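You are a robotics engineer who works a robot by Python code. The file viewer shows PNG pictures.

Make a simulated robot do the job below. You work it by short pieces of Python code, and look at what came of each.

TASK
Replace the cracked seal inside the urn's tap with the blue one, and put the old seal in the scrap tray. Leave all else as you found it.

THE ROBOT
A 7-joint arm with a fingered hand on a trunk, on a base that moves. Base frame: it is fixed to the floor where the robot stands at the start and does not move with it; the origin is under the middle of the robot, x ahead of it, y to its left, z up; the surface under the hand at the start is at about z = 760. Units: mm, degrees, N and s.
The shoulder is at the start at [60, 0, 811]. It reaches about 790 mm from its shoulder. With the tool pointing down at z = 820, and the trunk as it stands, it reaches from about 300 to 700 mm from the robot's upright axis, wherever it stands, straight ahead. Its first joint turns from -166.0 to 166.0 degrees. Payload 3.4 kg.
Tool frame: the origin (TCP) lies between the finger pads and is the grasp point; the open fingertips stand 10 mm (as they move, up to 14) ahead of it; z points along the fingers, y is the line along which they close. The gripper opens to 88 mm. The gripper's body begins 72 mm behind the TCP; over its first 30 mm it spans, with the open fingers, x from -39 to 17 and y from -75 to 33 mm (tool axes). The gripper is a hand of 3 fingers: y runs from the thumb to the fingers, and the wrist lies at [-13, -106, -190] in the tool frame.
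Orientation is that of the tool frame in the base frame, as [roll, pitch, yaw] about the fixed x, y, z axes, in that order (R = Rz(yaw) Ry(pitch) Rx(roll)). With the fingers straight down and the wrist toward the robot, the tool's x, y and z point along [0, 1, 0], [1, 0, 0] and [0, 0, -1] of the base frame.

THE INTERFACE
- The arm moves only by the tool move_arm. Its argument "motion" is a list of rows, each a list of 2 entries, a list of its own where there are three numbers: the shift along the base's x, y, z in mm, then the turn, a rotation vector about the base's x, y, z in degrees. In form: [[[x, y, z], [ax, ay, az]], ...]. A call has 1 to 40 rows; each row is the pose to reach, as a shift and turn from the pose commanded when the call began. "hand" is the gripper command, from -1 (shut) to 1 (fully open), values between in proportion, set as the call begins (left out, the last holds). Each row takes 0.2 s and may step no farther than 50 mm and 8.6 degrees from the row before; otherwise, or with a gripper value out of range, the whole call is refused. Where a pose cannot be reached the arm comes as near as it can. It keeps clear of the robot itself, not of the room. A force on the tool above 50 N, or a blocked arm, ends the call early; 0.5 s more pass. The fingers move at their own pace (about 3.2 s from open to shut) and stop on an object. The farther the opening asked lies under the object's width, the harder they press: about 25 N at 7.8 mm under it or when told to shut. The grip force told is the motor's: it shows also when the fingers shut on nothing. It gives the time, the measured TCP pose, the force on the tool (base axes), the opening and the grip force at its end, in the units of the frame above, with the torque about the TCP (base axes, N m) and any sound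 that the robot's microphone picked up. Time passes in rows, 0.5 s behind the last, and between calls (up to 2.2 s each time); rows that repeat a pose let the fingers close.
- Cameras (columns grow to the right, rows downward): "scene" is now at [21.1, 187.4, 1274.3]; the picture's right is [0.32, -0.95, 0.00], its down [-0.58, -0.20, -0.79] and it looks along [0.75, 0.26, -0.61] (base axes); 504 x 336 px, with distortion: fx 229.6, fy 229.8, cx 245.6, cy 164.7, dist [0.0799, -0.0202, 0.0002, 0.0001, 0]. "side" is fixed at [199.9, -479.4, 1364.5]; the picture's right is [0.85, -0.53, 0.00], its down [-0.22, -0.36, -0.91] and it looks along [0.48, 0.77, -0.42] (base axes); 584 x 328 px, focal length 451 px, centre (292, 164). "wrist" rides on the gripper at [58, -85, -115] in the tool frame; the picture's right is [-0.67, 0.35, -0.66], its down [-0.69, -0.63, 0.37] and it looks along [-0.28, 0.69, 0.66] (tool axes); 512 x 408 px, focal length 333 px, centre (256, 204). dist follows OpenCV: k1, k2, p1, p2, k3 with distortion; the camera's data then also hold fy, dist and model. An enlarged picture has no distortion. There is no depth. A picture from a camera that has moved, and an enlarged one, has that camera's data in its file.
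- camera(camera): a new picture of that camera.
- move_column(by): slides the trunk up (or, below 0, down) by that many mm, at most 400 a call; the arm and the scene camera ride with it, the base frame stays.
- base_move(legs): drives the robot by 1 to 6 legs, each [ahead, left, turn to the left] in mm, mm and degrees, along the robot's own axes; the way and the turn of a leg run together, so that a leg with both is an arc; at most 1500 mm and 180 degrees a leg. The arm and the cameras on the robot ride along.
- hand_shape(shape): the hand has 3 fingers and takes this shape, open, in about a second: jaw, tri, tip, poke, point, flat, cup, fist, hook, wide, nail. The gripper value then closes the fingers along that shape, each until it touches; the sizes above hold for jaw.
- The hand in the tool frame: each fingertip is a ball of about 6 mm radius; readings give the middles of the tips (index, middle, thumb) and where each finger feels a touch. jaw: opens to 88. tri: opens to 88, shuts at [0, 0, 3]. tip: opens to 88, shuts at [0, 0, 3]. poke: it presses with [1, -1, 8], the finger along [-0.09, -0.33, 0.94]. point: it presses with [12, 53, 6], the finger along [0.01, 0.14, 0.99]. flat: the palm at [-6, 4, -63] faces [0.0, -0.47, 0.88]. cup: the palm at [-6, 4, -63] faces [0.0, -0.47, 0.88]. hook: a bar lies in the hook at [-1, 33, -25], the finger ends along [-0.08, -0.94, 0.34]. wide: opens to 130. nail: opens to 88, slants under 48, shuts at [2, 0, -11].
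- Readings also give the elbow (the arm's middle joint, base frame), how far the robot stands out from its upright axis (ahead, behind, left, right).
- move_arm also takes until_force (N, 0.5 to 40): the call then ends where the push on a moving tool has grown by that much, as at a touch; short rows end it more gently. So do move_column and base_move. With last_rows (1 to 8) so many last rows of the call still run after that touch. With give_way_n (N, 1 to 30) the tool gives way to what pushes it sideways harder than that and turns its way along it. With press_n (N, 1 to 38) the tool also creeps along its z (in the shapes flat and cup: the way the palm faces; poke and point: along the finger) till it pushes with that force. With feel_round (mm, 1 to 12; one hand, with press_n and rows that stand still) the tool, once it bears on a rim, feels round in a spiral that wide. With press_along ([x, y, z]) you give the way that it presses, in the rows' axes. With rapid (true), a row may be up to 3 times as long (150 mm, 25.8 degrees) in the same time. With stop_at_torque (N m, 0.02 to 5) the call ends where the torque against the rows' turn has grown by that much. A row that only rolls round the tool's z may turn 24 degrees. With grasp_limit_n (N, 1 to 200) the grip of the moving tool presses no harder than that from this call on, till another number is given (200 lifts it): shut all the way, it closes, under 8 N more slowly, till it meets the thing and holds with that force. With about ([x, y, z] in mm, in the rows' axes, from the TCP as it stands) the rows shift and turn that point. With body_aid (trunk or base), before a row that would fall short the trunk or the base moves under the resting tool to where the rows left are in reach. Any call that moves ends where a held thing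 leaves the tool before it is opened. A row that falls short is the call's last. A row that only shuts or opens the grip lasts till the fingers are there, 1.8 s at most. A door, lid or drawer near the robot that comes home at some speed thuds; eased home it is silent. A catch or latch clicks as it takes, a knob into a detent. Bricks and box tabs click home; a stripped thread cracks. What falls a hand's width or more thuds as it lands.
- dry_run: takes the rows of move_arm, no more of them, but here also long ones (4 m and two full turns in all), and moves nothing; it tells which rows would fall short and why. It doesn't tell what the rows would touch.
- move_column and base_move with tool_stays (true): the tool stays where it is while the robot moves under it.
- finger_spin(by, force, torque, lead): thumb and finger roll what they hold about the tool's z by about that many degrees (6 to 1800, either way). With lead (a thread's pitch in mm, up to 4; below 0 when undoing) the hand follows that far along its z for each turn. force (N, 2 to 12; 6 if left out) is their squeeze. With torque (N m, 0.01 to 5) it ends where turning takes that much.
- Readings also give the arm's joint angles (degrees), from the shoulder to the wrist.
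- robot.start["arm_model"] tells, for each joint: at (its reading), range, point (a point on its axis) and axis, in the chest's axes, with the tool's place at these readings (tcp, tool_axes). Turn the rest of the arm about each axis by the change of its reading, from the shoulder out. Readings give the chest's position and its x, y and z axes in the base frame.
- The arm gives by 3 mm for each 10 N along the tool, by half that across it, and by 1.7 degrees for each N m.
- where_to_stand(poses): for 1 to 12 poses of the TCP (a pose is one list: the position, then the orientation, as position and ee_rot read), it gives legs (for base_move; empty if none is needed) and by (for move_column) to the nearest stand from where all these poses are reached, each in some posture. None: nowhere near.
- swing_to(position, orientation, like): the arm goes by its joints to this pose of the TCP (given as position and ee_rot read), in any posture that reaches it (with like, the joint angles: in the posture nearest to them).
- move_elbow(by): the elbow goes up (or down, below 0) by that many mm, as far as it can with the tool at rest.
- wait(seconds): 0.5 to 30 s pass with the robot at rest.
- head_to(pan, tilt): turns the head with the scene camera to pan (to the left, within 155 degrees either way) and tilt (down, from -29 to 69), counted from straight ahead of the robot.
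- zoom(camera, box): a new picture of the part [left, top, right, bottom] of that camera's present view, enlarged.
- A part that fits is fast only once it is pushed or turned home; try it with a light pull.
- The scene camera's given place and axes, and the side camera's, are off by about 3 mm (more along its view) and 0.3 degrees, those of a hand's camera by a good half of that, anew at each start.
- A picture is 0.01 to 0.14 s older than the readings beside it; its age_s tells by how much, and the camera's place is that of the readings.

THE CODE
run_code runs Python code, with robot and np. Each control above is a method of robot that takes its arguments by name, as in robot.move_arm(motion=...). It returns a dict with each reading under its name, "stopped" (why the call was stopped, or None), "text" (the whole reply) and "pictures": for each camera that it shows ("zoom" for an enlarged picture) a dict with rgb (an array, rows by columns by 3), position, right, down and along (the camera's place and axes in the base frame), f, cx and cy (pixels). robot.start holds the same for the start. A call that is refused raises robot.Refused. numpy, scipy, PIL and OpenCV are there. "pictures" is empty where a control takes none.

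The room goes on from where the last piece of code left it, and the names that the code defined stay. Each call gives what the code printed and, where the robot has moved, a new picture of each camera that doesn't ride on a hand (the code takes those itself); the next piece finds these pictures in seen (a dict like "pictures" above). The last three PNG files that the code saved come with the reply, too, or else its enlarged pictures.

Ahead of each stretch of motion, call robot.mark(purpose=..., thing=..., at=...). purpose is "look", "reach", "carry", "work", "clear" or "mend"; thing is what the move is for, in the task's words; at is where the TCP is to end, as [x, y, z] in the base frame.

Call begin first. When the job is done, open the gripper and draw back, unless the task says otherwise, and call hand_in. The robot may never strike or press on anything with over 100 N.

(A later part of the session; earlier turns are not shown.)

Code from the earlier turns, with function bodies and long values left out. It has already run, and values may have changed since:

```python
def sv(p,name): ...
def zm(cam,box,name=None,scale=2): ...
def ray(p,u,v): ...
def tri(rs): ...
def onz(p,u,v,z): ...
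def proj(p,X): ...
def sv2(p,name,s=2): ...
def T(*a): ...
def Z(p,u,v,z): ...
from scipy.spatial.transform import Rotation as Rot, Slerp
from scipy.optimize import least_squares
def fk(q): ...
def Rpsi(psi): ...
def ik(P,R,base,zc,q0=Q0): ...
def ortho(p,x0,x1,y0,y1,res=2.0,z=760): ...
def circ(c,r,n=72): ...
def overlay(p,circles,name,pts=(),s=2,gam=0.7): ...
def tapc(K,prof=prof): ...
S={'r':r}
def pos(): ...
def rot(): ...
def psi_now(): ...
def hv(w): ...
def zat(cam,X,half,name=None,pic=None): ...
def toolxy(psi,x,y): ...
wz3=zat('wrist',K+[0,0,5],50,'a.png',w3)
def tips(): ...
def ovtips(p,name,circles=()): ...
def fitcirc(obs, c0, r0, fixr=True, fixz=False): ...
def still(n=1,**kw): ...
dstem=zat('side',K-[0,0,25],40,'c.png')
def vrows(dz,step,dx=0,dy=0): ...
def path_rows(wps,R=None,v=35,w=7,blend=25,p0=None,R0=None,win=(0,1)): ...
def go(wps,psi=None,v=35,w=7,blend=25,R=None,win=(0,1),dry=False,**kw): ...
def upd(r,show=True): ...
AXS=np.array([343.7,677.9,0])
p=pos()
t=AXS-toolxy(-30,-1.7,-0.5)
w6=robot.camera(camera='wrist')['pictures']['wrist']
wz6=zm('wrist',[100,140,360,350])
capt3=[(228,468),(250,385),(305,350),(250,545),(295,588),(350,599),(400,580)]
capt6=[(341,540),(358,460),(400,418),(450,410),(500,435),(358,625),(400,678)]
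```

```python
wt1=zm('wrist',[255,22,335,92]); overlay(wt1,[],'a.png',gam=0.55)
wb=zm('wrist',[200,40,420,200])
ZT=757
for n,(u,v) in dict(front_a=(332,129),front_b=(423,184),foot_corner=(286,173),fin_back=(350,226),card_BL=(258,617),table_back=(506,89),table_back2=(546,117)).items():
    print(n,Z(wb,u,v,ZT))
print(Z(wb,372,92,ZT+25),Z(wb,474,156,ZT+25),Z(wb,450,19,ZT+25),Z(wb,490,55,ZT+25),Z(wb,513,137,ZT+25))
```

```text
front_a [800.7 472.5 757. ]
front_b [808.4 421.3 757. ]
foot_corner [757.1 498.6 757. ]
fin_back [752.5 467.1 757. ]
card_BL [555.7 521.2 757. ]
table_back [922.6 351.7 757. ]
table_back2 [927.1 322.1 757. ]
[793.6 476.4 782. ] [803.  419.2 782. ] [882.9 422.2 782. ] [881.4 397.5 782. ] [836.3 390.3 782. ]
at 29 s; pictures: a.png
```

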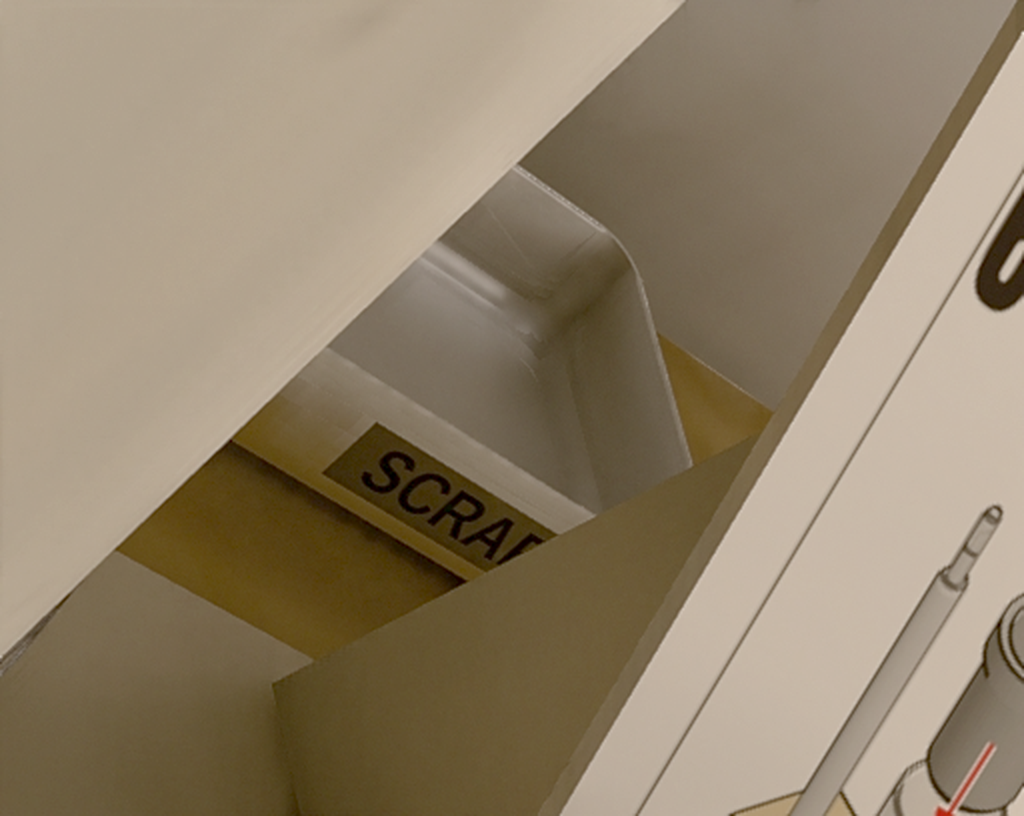

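```python
AXS=np.array([343.5,678.5,0])
t=AXS-toolxy(-30,-1.7,-0.5)+[0,0,894]; print(t)
go(t,psi=-30,v=15)
r=still(1,hand=-1,grasp_limit_n=25)
def tcenter(r,rad):
    t=np.array(r['touch'])[:,:2]
    s=least_squares(lambda c:np.linalg.norm(t-c,axis=1)-rad,[0,0]); 
    return s.x,pos()+rot().apply([*s.x,0])
print(tcenter(r,20))
wc0=zm('wrist',[120,170,340,345],'a.png')
SB=[86,136,122,176]
dc0=zm('side',SB,'b.png')
def turn_rows(deg,dz,step=8,ease=True):
    n=1
    while True:
        wt=np.minimum(1,np.minimum(np.arange(1,n+1),np.arange(n,0,-1))/2.5)
        if wt.sum()*step>=abs(deg): break
        n+=1
    s=np.cumsum(wt)/wt.sum()
    return [[[0,0,float(dz*x)],[0,0,float(deg*x)]] for x in s]
print(robot.dry_run(motion=turn_rows(155,1.5))['text'])
```

```text
[344.8 679.7 894. ]
t:30.7 | position:[345.1, 679.7, 894.6] | ee_rot:[-180.0, 0.2, 60.1] | ft_force:[-0.9, 0.0, -0.4] | ft_torque:[-0.03, 0.01, 0.01] | width:56.0 | grasp_force:0.1 | fingertips:[[5.1, 34.6, 3.0], [-9.9, 32.8, 3.2], [0.3, -35.1, 3.4]] | joint angles:[-7.9, 17.1, 33.0, 94.1, -48.8, 70.9, 95.1] {"joints allow a turn about the tool's z of": [60.0, -190.0]}
t:32.5 | position:[344.7, 679.8, 894.4] | ee_rot:[-180.0, 0.2, 60.1] | ft_force:[-1.4, -0.2, -0.1] | ft_torque:[-0.03, -0.02, 0.02] | width:29.3 | grasp_force:25.4 | fingertips:[[4.5, 21.9, 3.0], [-10.2, 21.2, 2.2], [-0.1, -24.0, 1.9]] | joint angles:[-8.0, 17.1, 33.0, 94.2, -48.8, 70.8, 95.2] {'mean force': [-0.09, -0.33, 0.31], 'touch': [[5.2, 19.1, 2.3], [-9.3, 17.7, 2.9], [-0.1, -21.1, 2.2]], "joints allow a turn about the tool's z of": [60.0, -190.0]}
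(array([-0.4, -0.5]), array([344.1, 679.7, 894.4]))
every row is in reach
fingertips at the last pose, as now bent (base frame): [[327.0, 695.0, 894.0], [340.0, 703.0, 894.0], [358.0, 660.0, 895.0]]
at 33 s; pictures: scene, side, a.png, b.png
```

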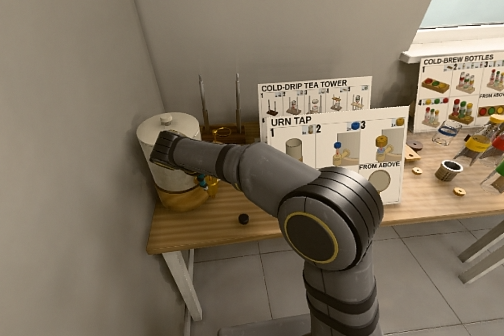

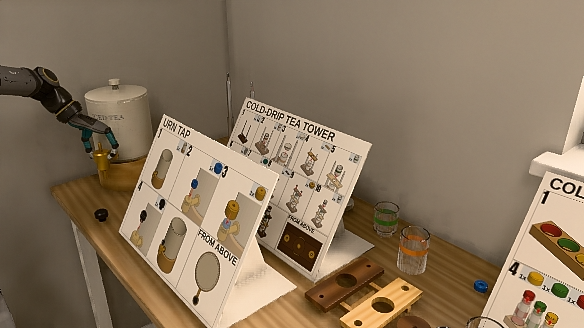

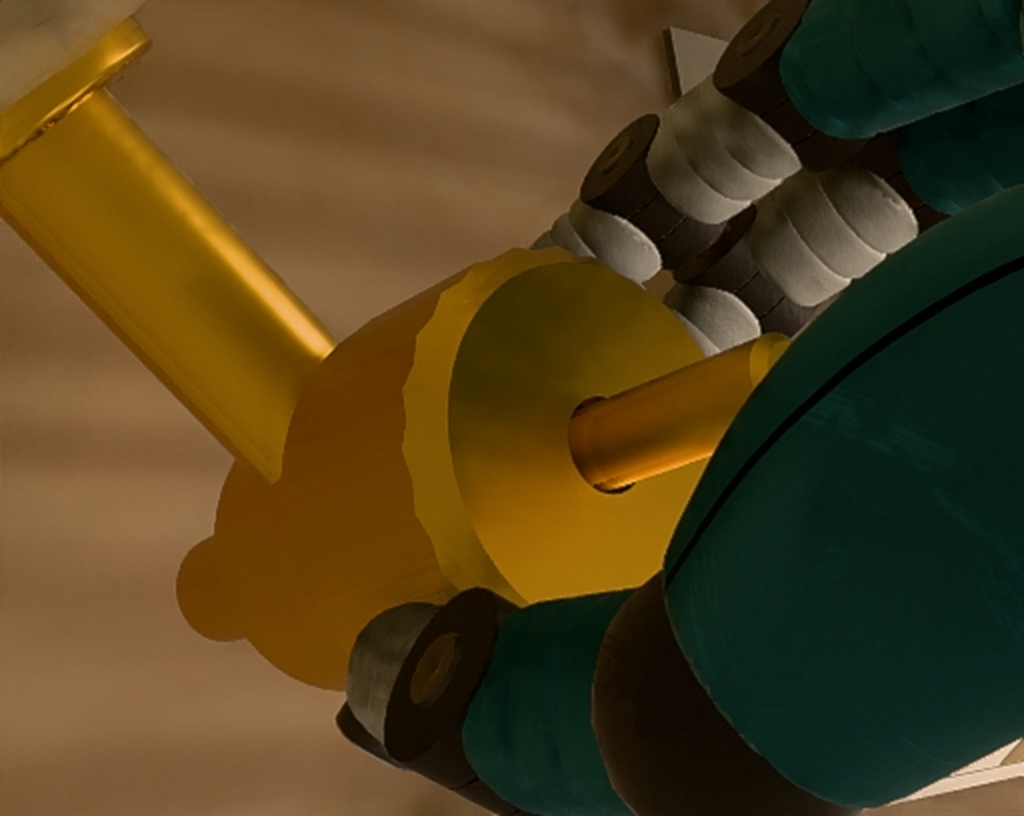

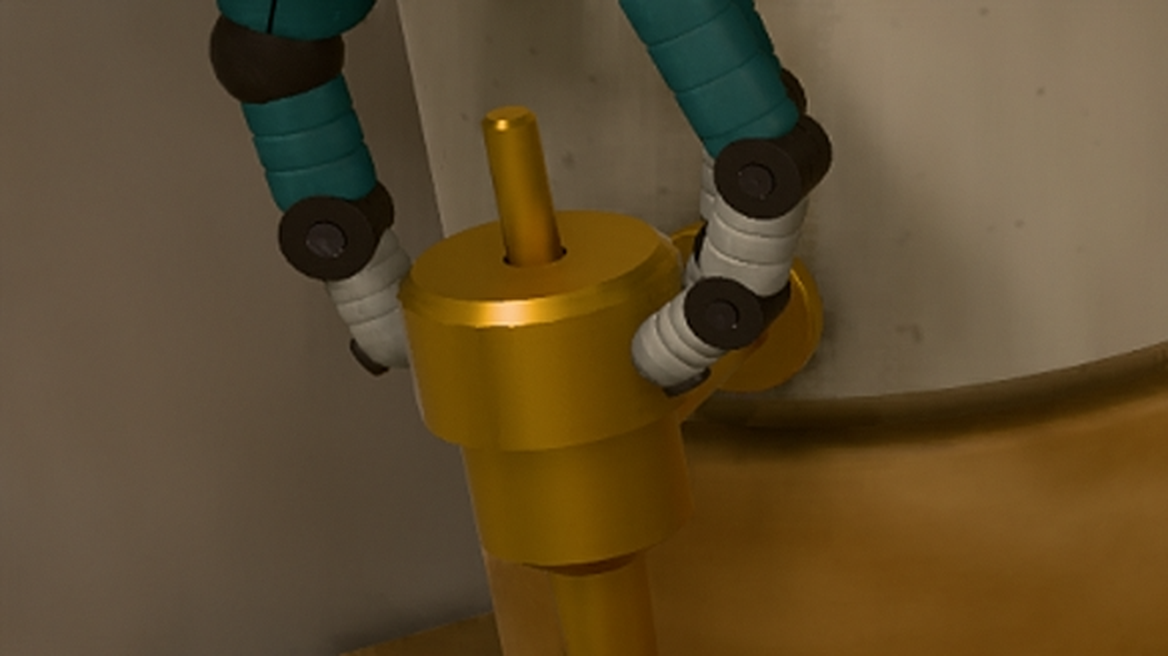

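```python
robot.mark(purpose='work',thing="tap's brass cap",at=[343.5,678.5,896])
cap_tight_z=pos()[2]
AXS=np.array([343.6,678.7,0])
def ab(): 
    a=AXS-pos(); a[2]=0; return a.tolist()
r=upd(robot.move_arm(motion=turn_rows(45,0.35,6),about=ab(),stop_at_torque=1.0))
zm('wrist',[120,170,340,345],'a.png')
zm('side',SB,'b.png');
```

```text
t:35.0 | position:[342.8, 679.1, 895.2] | ee_rot:[179.7, 0.3, 104.6] | ft_force:[1.0, -3.1, -1.7] | ft_torque:[0.01, -0.03, -0.01] | width:28.7 | grasp_force:25.2 | fingertips:[[4.9, 21.1, 2.6], [-10.2, 21.2, 2.2], [-0.1, -24.0, 1.9]] | joint angles:[6.6, 4.0, 35.0, 108.5, -27.6, 36.2, 40.1] {'touch': [[4.1, 19.1, 3.2], [-9.4, 18.4, 2.8], [0.5, -20.7, 2.7]], "joints allow a turn about the tool's z of": [110.0, -140.0]}
at 35 s; pictures: scene, side, a.png, b.png
```

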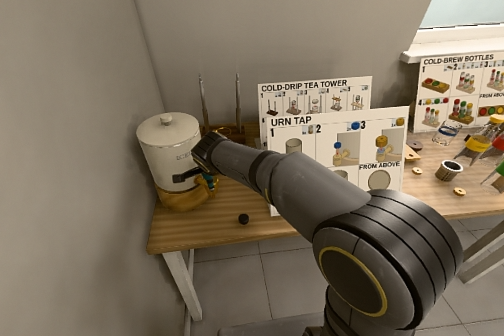

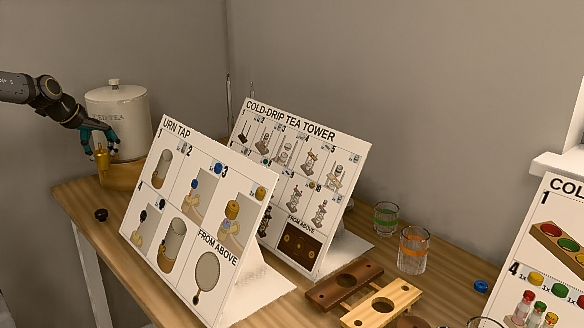

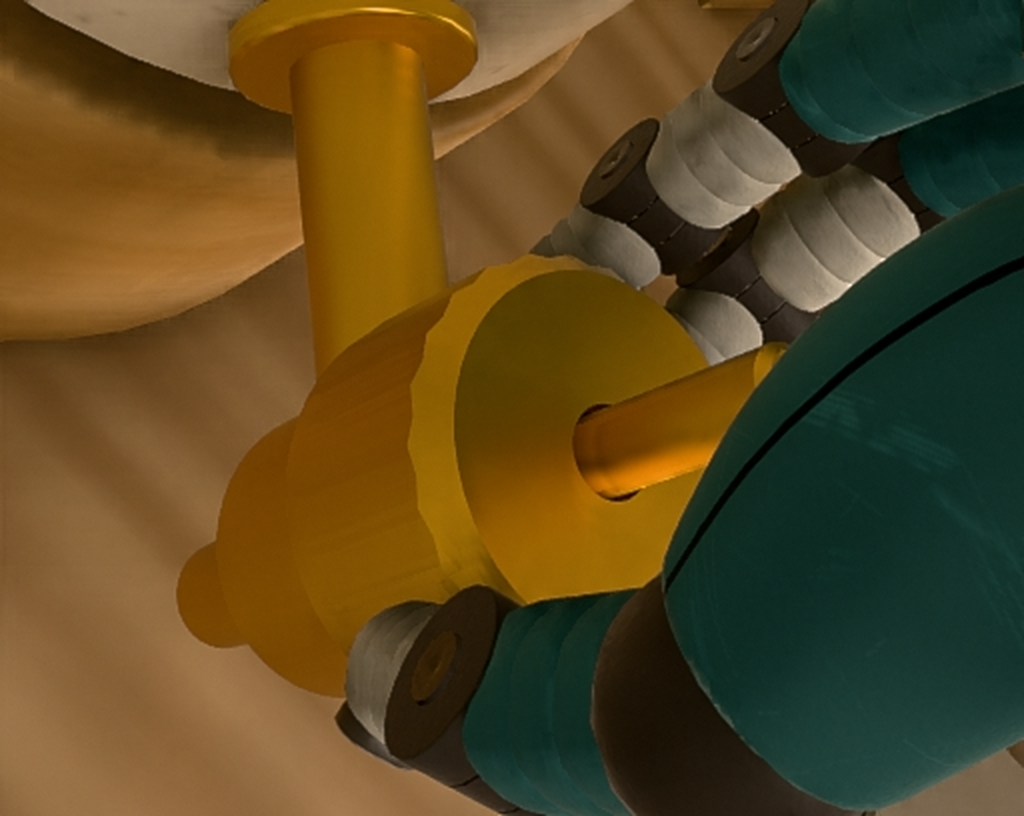

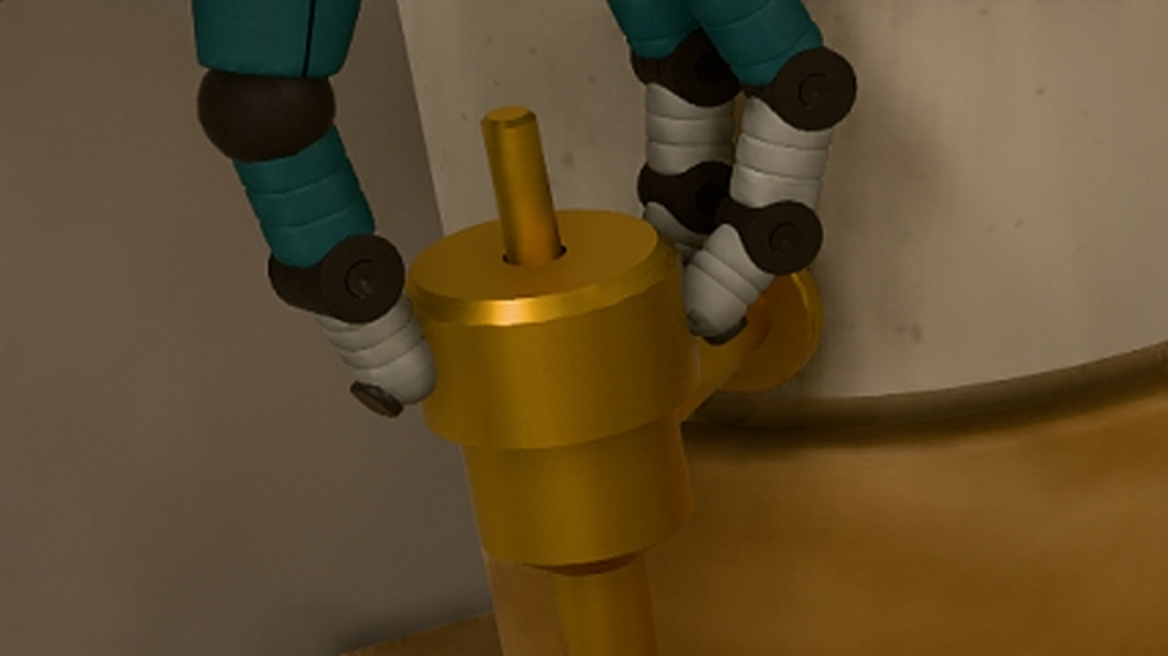

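```python
AXS=np.array([343.4,678.3,0])
rows=turn_rows(105,0.7,8)
for i,row in enumerate(rows):
    k=min(1,(i+1)/3); row[0][0]+=0.2*k; row[0][1]+=-0.5*k
r=upd(robot.move_arm(motion=rows,about=ab(),stop_at_torque=1.0))
print(r['elbow'])
zm('wrist',[120,170,340,345],'a.png')
dc1=zm('side',SB,'b.png');
zat('scene',[343,678,895],45,'c.png');
```

```text
t:38.5 | position:[341.7, 678.3, 895.4] | ee_rot:[179.8, 0.0, -149.9] | ft_force:[-2.5, 2.1, -0.5] | ft_torque:[-0.02, 0.0, -0.05] | width:29.1 | grasp_force:25.4 | fingertips:[[5.7, 22.0, 2.8], [-10.2, 21.2, 2.2], [1.1, -24.0, 3.2]] | joint angles:[19.7, 38.3, 47.8, 71.6, 10.1, 80.3, -91.2] {'touch': [[4.0, 18.8, 3.6], [-9.0, 18.6, 3.2], [0.8, -20.9, 2.6]], "joints allow a turn about the tool's z of": [210.0, -40.0]}
[143.1, 426.7, 1098.0]
at 38 s; pictures: scene, side, a.png, b.png, c.png
```

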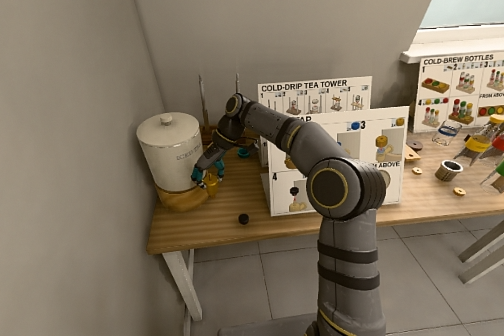

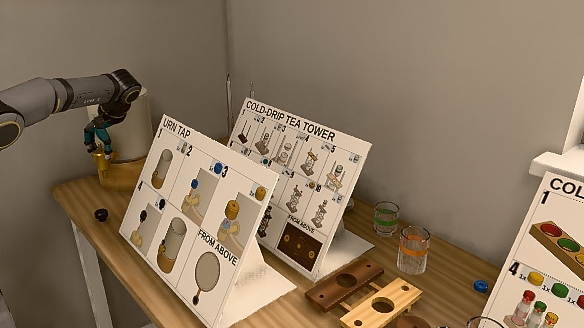

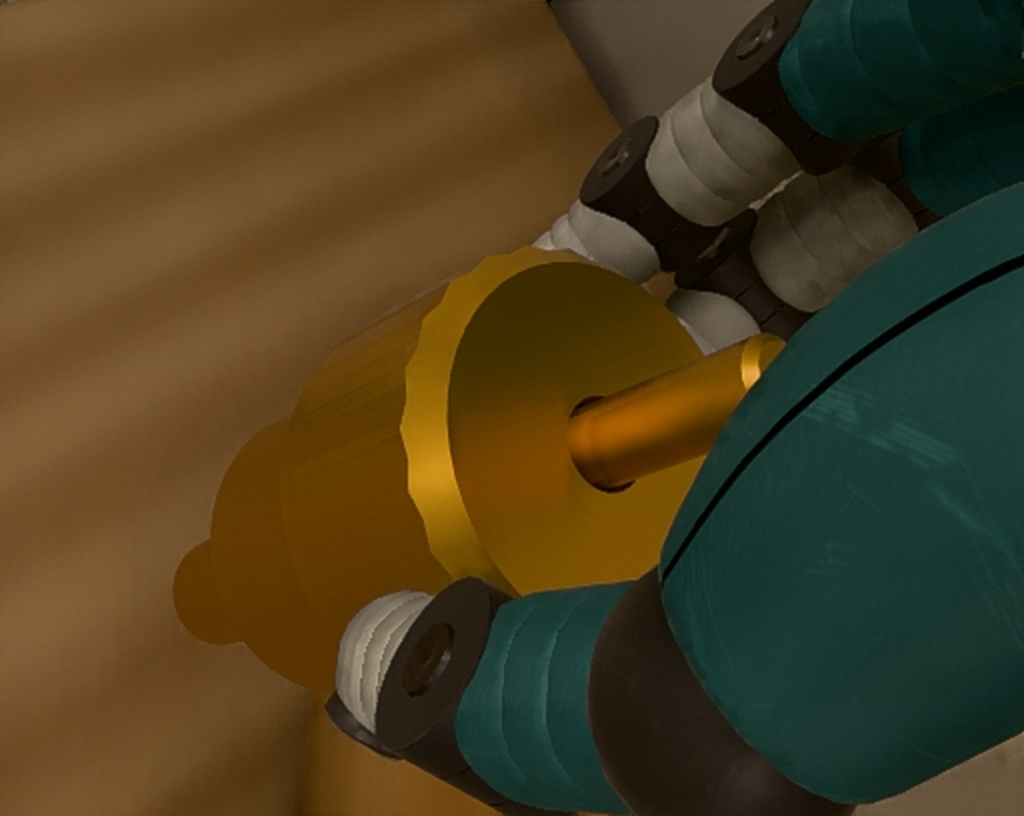

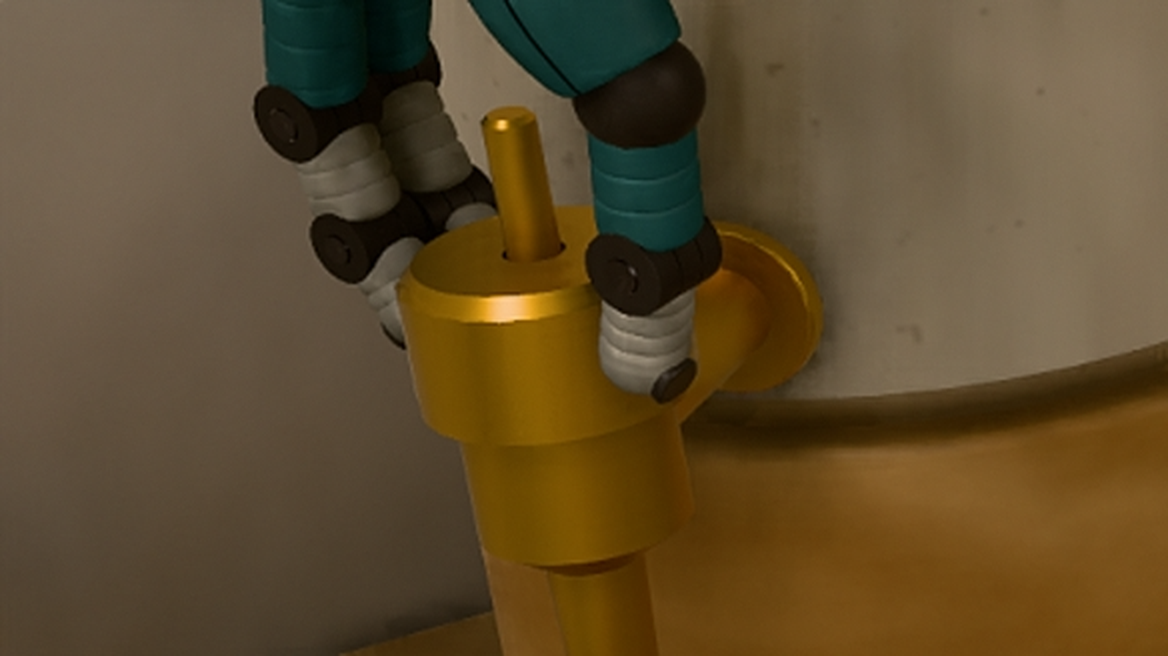

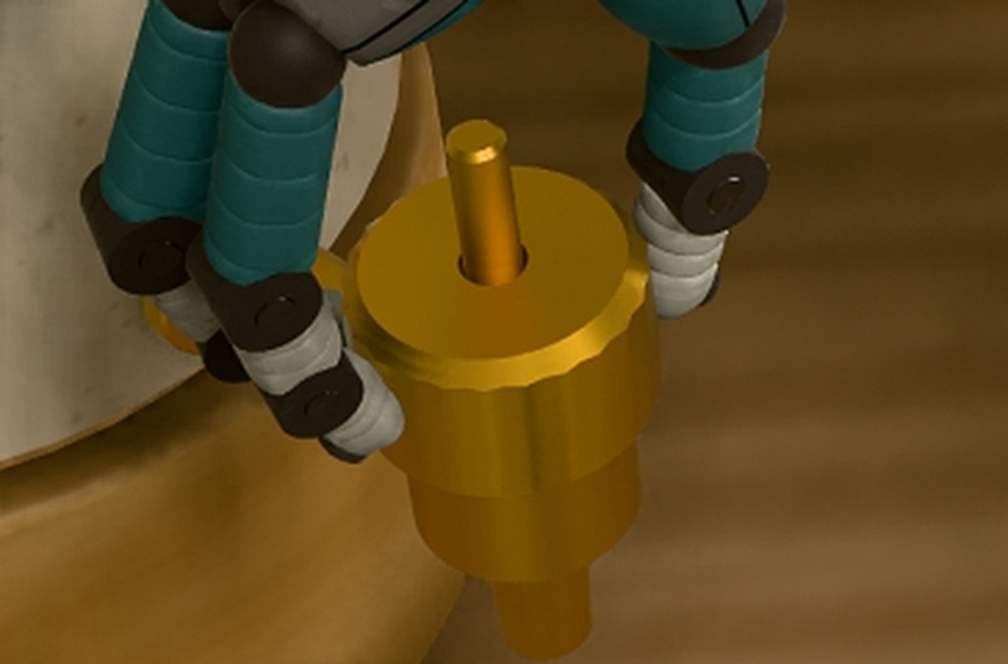

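```python
def swing_rows(deg,shift,mx=16):
    sg=np.sign(deg);a=abs(deg)
    ends=[4,8.2]; mid=a-2*sum(ends); n=int(np.ceil(mid/mx))
    st=ends+[mid/n]*n+ends[::-1]; ang=np.cumsum(st)*sg
    fr=[.25,.5]+[.5]*n+[.75,1]
    return [[(np.array(shift)*f).tolist(),[0,0,float(x)]] for f,x in zip(fr,ang)]
AXS=np.array([342.9,678.9,0])
def regrip(psi,z,w=52,lim=25):
    upd(robot.move_arm(motion=[[[0,0,0],[0,0,0]]],hand=hv(w)),False)
    t=AXS-toolxy(psi,-1.5,-0.6)+[0,0,z]
    upd(robot.move_arm(motion=swing_rows(psi-psi_now(),t-pos())))
    return still(1,hand=-1,grasp_limit_n=lim)
regrip(-30,895)
r=upd(robot.move_arm(motion=turn_rows(150,1.6,8.4),about=ab(),stop_at_torque=1.0))
zm('wrist',[120,170,340,345],'a.png')
dc2=zm('side',SB,'b.png');
```

```text
t:42.6 | position:[344.0, 679.1, 896.9] | ee_rot:[179.9, -0.1, 60.2] | ft_force:[0.6, 0.1, -0.5] | ft_torque:[-0.02, 0.02, -0.01] | width:53.3 | grasp_force:0.1 | fingertips:[[4.4, 31.6, 3.8], [-8.6, 32.0, 3.1], [-0.1, -33.6, 3.3]] | joint angles:[-9.1, 16.8, 31.9, 94.1, -48.5, 70.8, 95.3] {"joints allow a turn about the tool's z of": [60.0, -190.0]}
t:44.2 | position:[343.6, 680.1, 896.6] | ee_rot:[180.0, 0.0, 60.2] | ft_force:[1.5, -0.5, 0.4] | ft_torque:[0.01, 0.04, -0.05] | width:32.7 | grasp_force:17.5 | fingertips:[[6.4, 22.2, 3.0], [-8.8, 23.0, 3.2], [1.0, -22.6, 2.9]] | joint angles:[-9.1, 16.8, 31.9, 94.1, -48.5, 70.8, 95.1] {'mean force': [0.68, -0.42, 0.22], 'touch': [[5.2, 18.9, 3.3], [-7.6, 20.3, 3.4], [0.3, -19.9, 3.5]], "joints allow a turn about the tool's z of": [60.0, -190.0]}
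t:48.8 | position:[341.4, 678.5, 897.0] | ee_rot:[-179.8, 0.0, -149.7] | ft_force:[-2.6, -2.9, 0.3] | ft_torque:[0.01, 0.04, -0.05] | width:29.9 | grasp_force:25.3 | fingertips:[[4.6, 22.3, 2.3], [-9.1, 21.5, 2.7], [2.6, -24.5, 2.9]] | joint angles:[19.7, 38.1, 48.0, 71.5, 9.8, 80.4, -90.9] {'touch': [[5.6, 19.1, 2.6], [-7.7, 19.0, 3.0], [0.7, -20.5, 2.1]], "joints allow a turn about the tool's z of": [210.0, -40.0]}
at 49 s; pictures: scene, side, a.png, b.png
```

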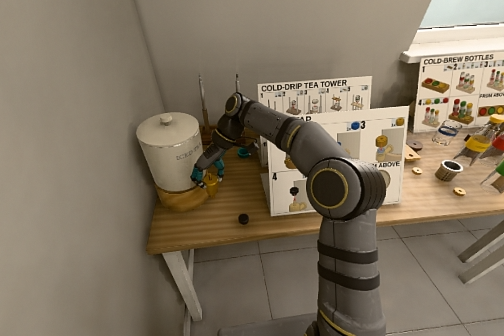

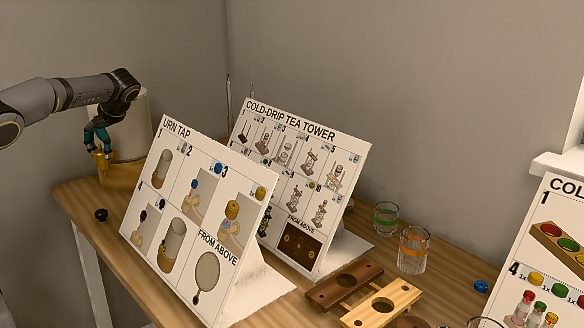

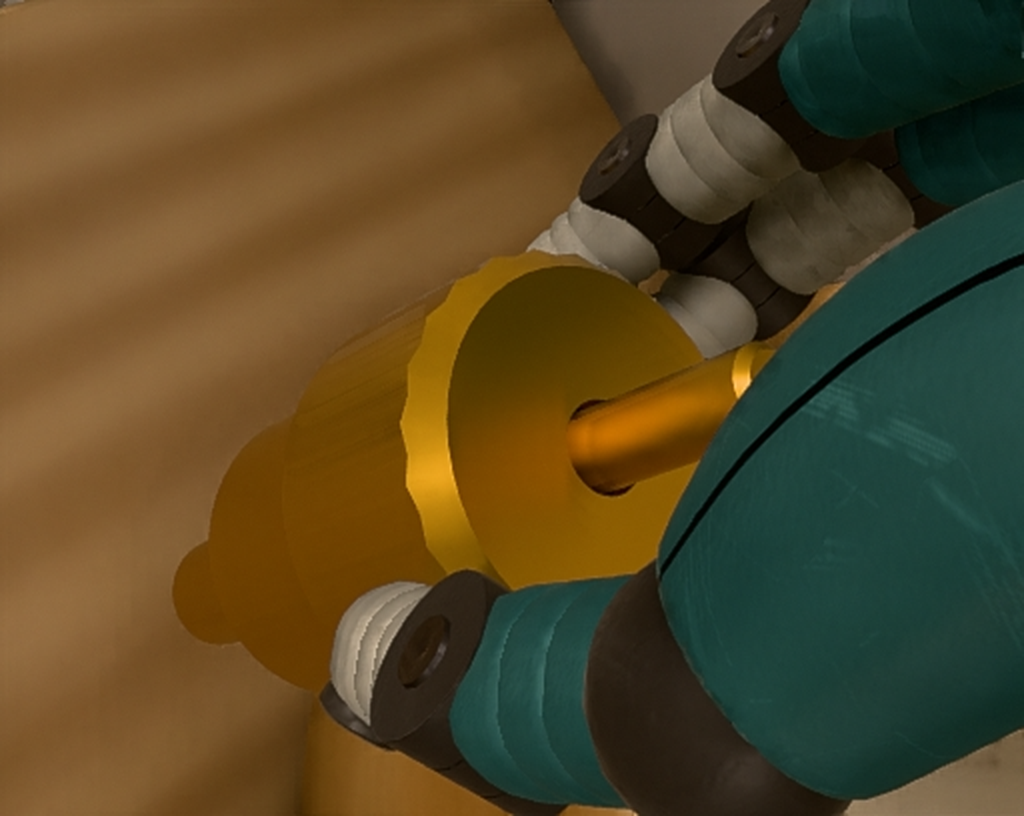

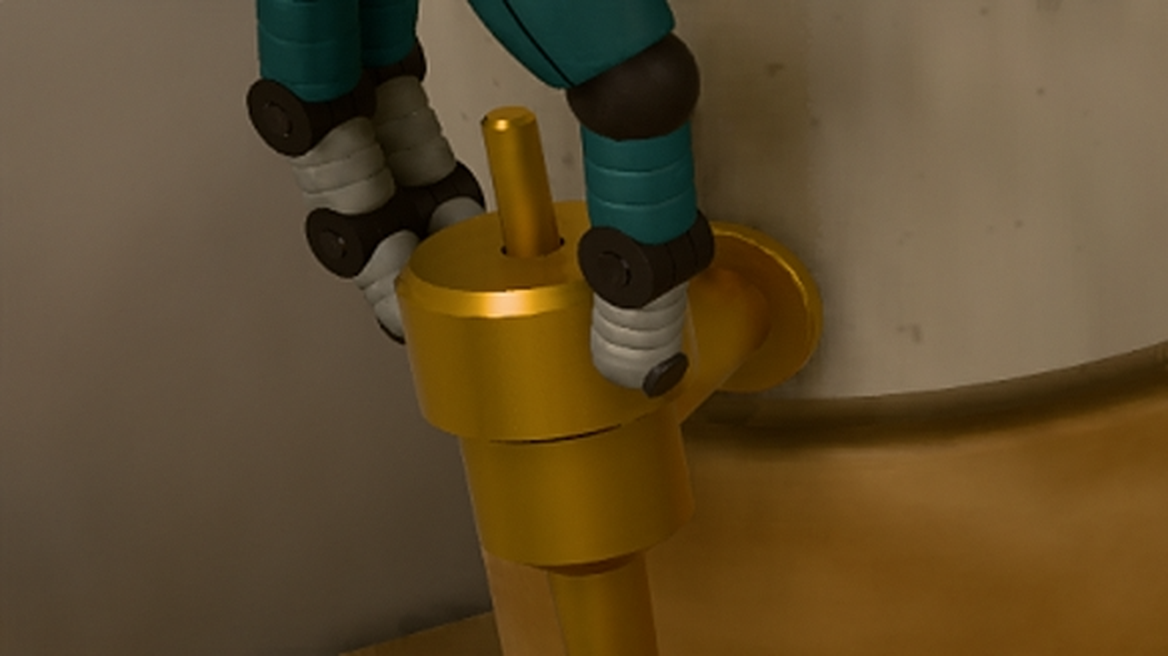

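```python
r=upd(robot.move_arm(motion=vrows(5,1),until_force=4))
dc3=zm('side',SB,'b.png');
```

```text
t:50.1 | position:[341.1, 678.2, 896.9] | ee_rot:[-179.8, -0.1, -149.7] | ft_force:[-2.9, -1.9, -0.9] | ft_torque:[0.03, 0.01, -0.04] | width:29.8 | grasp_force:25.4 | fingertips:[[4.6, 22.3, 2.3], [-9.1, 21.5, 2.7], [0.1, -24.1, 1.9]] | joint angles:[19.7, 38.0, 48.0, 71.6, 9.8, 80.5, -90.9] {'stopped': "stopped in row 4: the force on the tool changed by as much as was asked; the commanded pose now lies on the row's line, as far along as the tool got", 'touch': [[5.7, 18.8, 2.3], [-8.5, 18.3, 2.5], [-0.6, -20.3, 2.0]], "joints allow a turn about the tool's z of": [210.0, -40.0]}
at 50 s; pictures: scene, side, b.png
```

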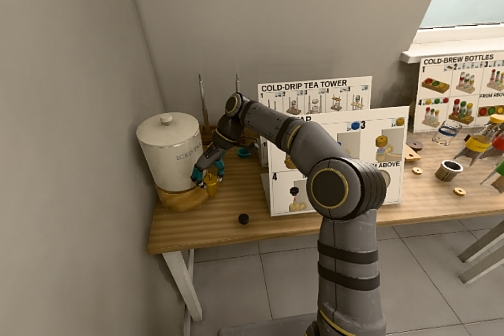

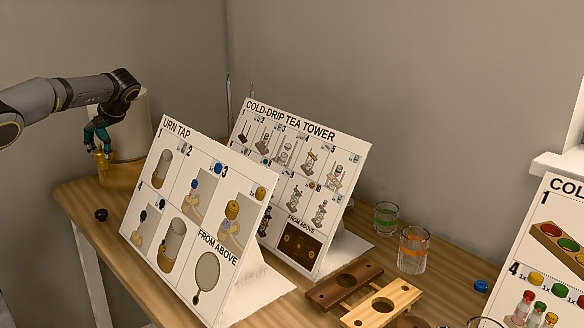

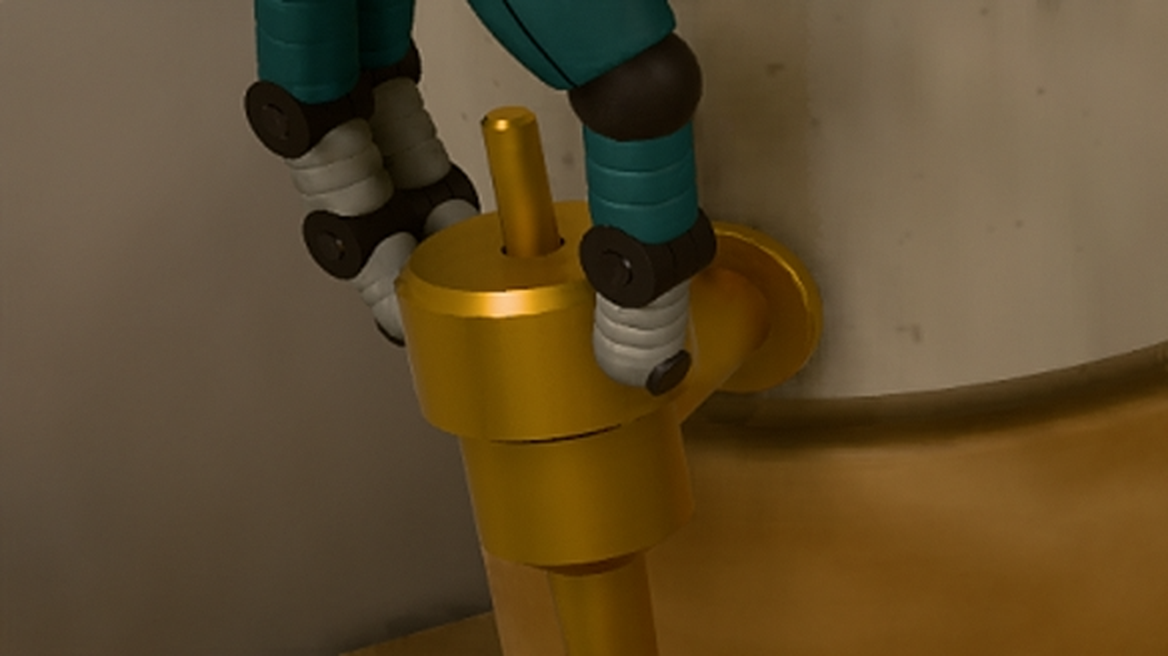

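```python
AXS=np.array([342.6,678.8,0])
total=300
def unscrew_stroke(z):
    regrip(-30,z,w=50,lim=18)
    rows=turn_rows(150,1.2,8.4)
    n=len(rows)
    for i,row in enumerate(rows): row[0][2]+=float(2.8*np.clip((i-(n-8))/6,0,1))
    return upd(robot.move_arm(motion=rows,about=ab(),stop_at_torque=1.0))
r=unscrew_stroke(894.5); total+=150
dc4=zm('side',SB,'b.png');zm('wrist',[120,170,340,345],'a.png');
```

```text
t:54.2 | position:[343.7, 680.5, 894.4] | ee_rot:[179.9, -0.1, 59.9] | ft_force:[-0.7, 0.0, 0.0] | ft_torque:[0.04, 0.0, 0.0] | width:50.6 | grasp_force:0.1 | fingertips:[[4.7, 31.3, 3.2], [-9.0, 31.3, 2.8], [0.1, -32.4, 3.2]] | joint angles:[-8.7, 17.1, 32.4, 94.3, -48.9, 70.8, 96.0] {"joints allow a turn about the tool's z of": [60.0, -190.0]}
t:55.8 | position:[344.1, 680.4, 894.0] | ee_rot:[180.0, -0.1, 60.0] | ft_force:[1.9, 0.5, -0.3] | ft_torque:[-0.03, -0.04, -0.03] | width:32.7 | grasp_force:12.3 | fingertips:[[5.5, 23.3, 3.0], [-8.7, 23.0, 4.4], [1.1, -23.9, 1.2]] | joint angles:[-8.7, 17.1, 32.4, 94.3, -48.9, 70.7, 95.9] {'mean force': [1.0, -0.03, 0.11], 'touch': [[5.0, 20.3, 3.4], [-8.1, 19.0, 3.1], [0.5, -19.9, 1.9]], "joints allow a turn about the tool's z of": [60.0, -190.0]}
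t:60.3 | position:[341.0, 677.4, 894.9] | ee_rot:[179.9, -0.1, -150.1] | ft_force:[-2.4, -1.2, -4.5] | ft_torque:[0.0, 0.05, -0.04] | width:31.2 | grasp_force:18.2 | fingertips:[[5.0, 22.2, 2.8], [-9.6, 22.8, 2.4], [1.1, -23.9, 1.2]] | joint angles:[20.4, 37.8, 48.4, 72.5, 9.9, 79.8, -90.8] {'touch': [[3.7, 18.9, 3.0], [-7.8, 19.5, 3.0], [-0.1, -19.7, 2.0]], "joints allow a turn about the tool's z of": [210.0, -40.0]}
at 60 s; pictures: scene, side, b.png, a.png
```

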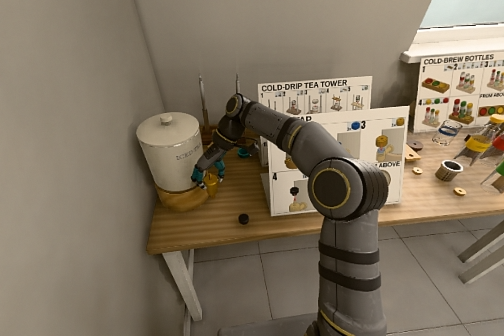

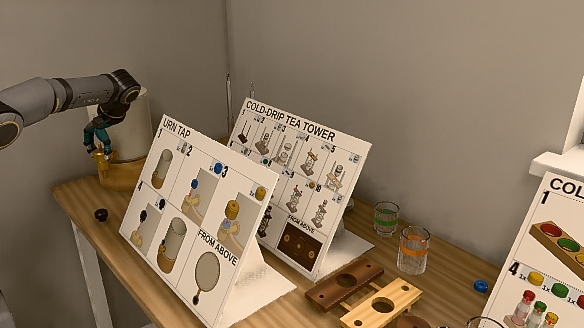

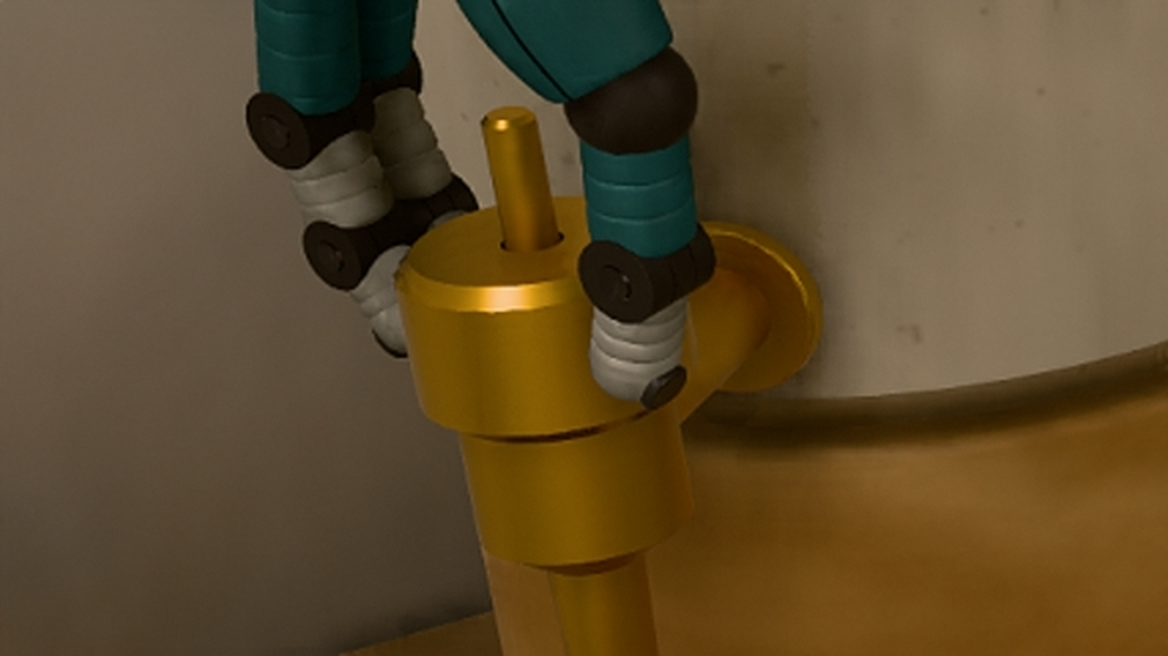

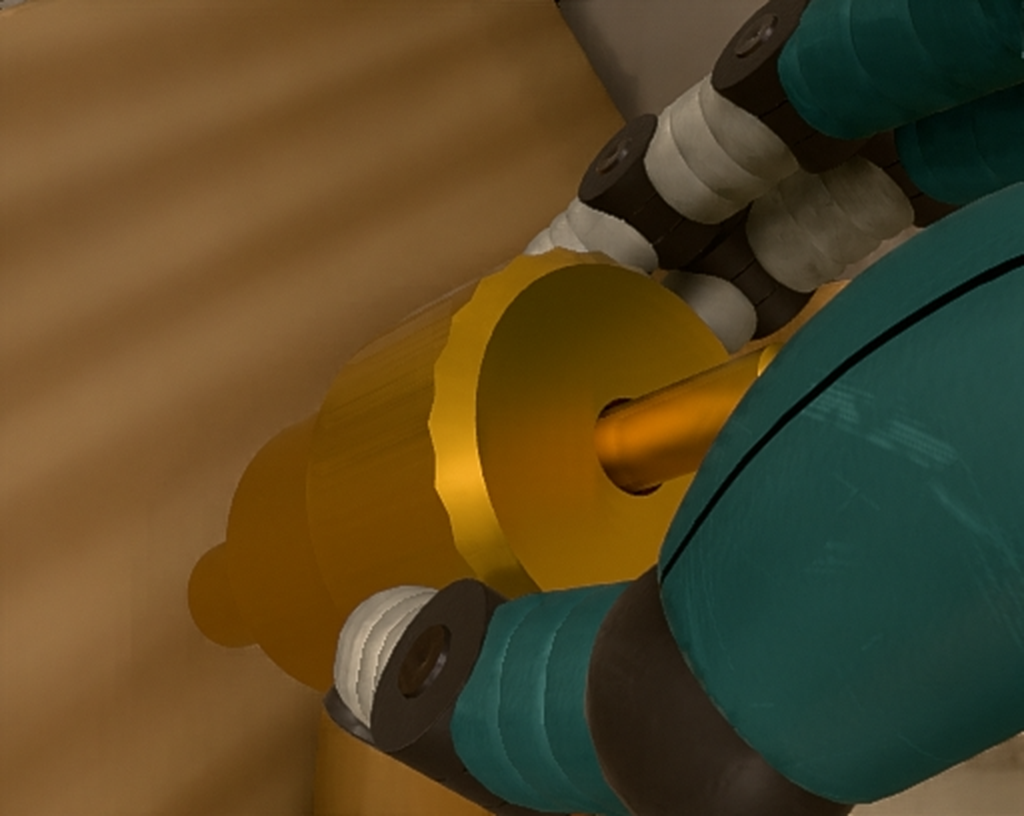

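```python
r=unscrew_stroke(896); total+=150
dc4=zm('side',SB,'b.png');zm('wrist',[120,170,340,345],'a.png');
```

```text
t:64.7 | position:[342.8, 680.8, 897.7] | ee_rot:[-180.0, 0.0, 59.8] | ft_force:[0.1, 0.3, -0.7] | ft_torque:[-0.02, 0.04, 0.0] | width:51.1 | grasp_force:0.0 | fingertips:[[5.0, 31.1, 3.9], [-8.3, 30.9, 4.2], [0.7, -32.4, 3.8]] | joint angles:[-7.8, 17.0, 33.5, 93.6, -48.6, 71.7, 95.3] {"joints allow a turn about the tool's z of": [60.0, -190.0]}
t:66.2 | position:[343.1, 680.4, 897.3] | ee_rot:[-179.9, 0.1, 59.9] | ft_force:[1.4, -1.2, 0.3] | ft_torque:[-0.03, 0.01, 0.01] | width:32.3 | grasp_force:12.7 | fingertips:[[6.5, 23.3, 4.6], [-9.8, 22.5, 4.0], [-0.2, -24.6, 2.7]] | joint angles:[-7.7, 17.0, 33.5, 93.6, -48.7, 71.6, 95.2] {'mean force': [0.72, -0.12, 0.13], 'touch': [[5.1, 19.6, 3.3], [-7.7, 19.5, 3.9], [0.3, -20.1, 2.8]], "joints allow a turn about the tool's z of": [60.0, -190.0]}
t:70.4 | position:[342.5, 679.2, 899.3] | ee_rot:[-179.8, 0.1, -150.2] | ft_force:[-1.8, 1.1, -6.8] | ft_torque:[-0.02, -0.02, -0.07] | width:31.6 | grasp_force:17.5 | fingertips:[[5.0, 22.8, 2.6], [-9.1, 23.1, 3.9], [-0.2, -23.8, 2.4]] | joint angles:[20.1, 37.6, 48.2, 71.7, 9.9, 80.5, -90.6] {'touch': [[4.0, 20.0, 3.0], [-7.8, 19.3, 3.9], [0.2, -19.0, 2.6]], "joints allow a turn about the tool's z of": [210.0, -40.0]}
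at 70 s; pictures: scene, side, b.png, a.png
```

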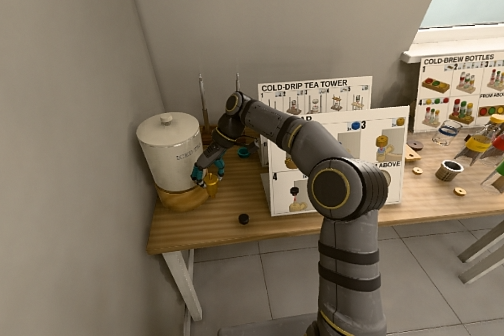

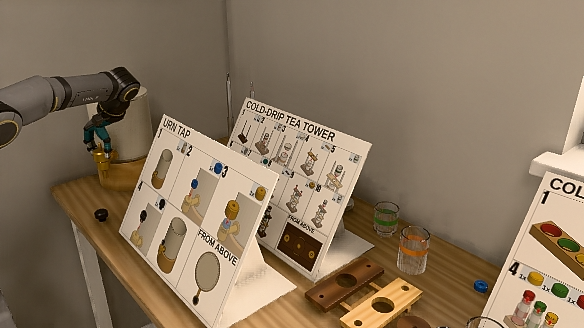

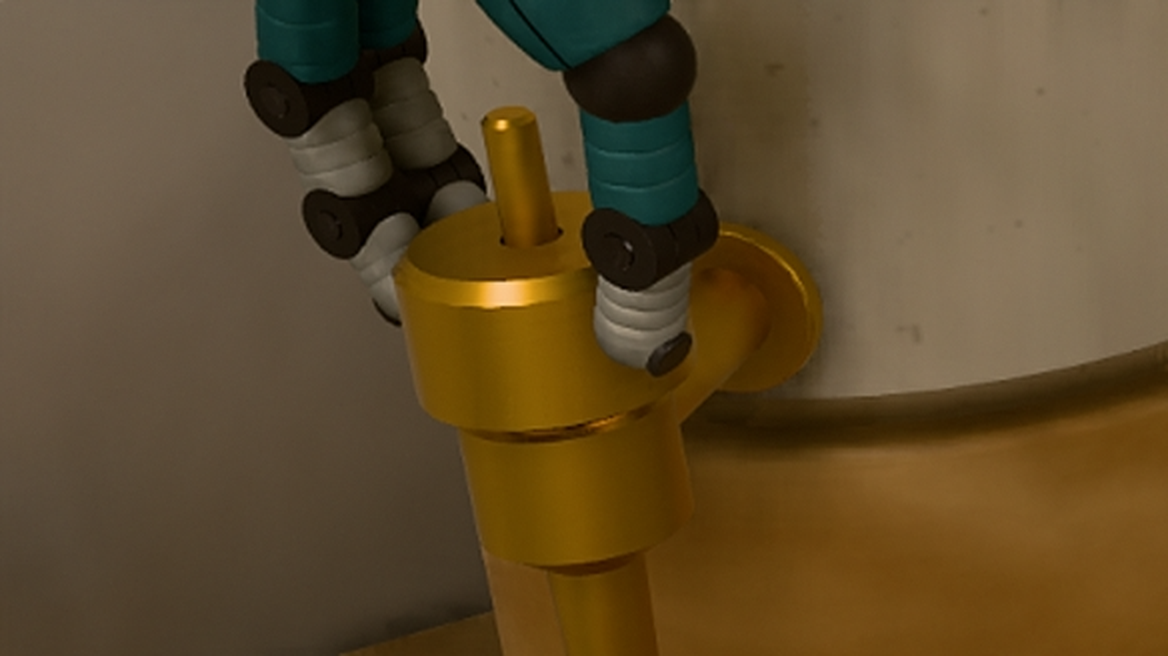

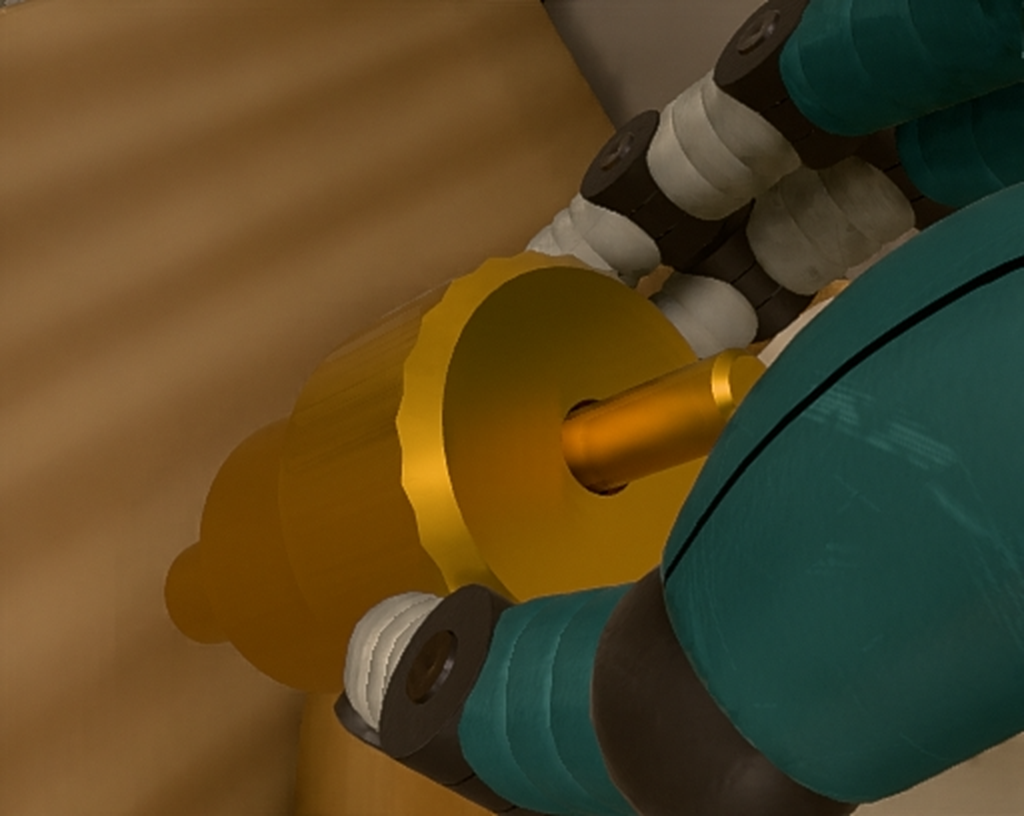

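```python
r=unscrew_stroke(895.5); total+=150
dc4=zm('side',SB,'b.png');zm('wrist',[120,170,340,345],'a.png');
```

```text
t:75.4 | position:[343.1, 679.4, 898.8] | ee_rot:[179.9, 0.1, 60.1] | ft_force:[0.8, -0.6, -0.6] | ft_torque:[0.0, 0.02, 0.02] | width:49.8 | grasp_force:0.1 | fingertips:[[5.6, 31.6, 4.7], [-10.0, 31.5, 3.9], [0.5, -31.2, 2.6]] | joint angles:[-6.6, 16.7, 34.8, 94.1, -49.0, 71.6, 95.2] {"joints allow a turn about the tool's z of": [60.0, -190.0]}
t:76.9 | position:[343.3, 679.2, 898.5] | ee_rot:[179.8, 0.2, 60.1] | ft_force:[0.1, -0.9, -0.3] | ft_torque:[-0.03, 0.03, 0.03] | width:31.9 | grasp_force:12.9 | fingertips:[[4.8, 23.0, 3.1], [-10.1, 22.0, 4.3], [1.5, -24.0, 1.9]] | joint angles:[-6.6, 16.8, 34.8, 94.1, -49.1, 71.7, 95.2] {'mean force': [0.52, -0.12, -0.13], 'touch': [[4.1, 19.4, 3.6], [-7.4, 18.9, 4.4], [0.0, -20.1, 2.2]], "joints allow a turn about the tool's z of": [60.0, -190.0]}
t:81.3 | position:[342.2, 679.3, 900.3] | ee_rot:[179.9, 0.3, -149.9] | ft_force:[2.4, 2.1, -6.4] | ft_torque:[-0.04, 0.04, -0.04] | width:29.7 | grasp_force:17.8 | fingertips:[[5.4, 22.1, 4.2], [-10.1, 22.0, 4.3], [0.2, -24.3, 3.1]] | joint angles:[20.6, 38.0, 49.3, 71.5, 9.4, 80.6, -90.6] {'touch': [[5.4, 19.0, 3.2], [-8.9, 19.0, 4.7], [-0.3, -21.1, 3.2]], "joints allow a turn about the tool's z of": [210.0, -40.0]}
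at 81 s; pictures: scene, side, b.png, a.png
```

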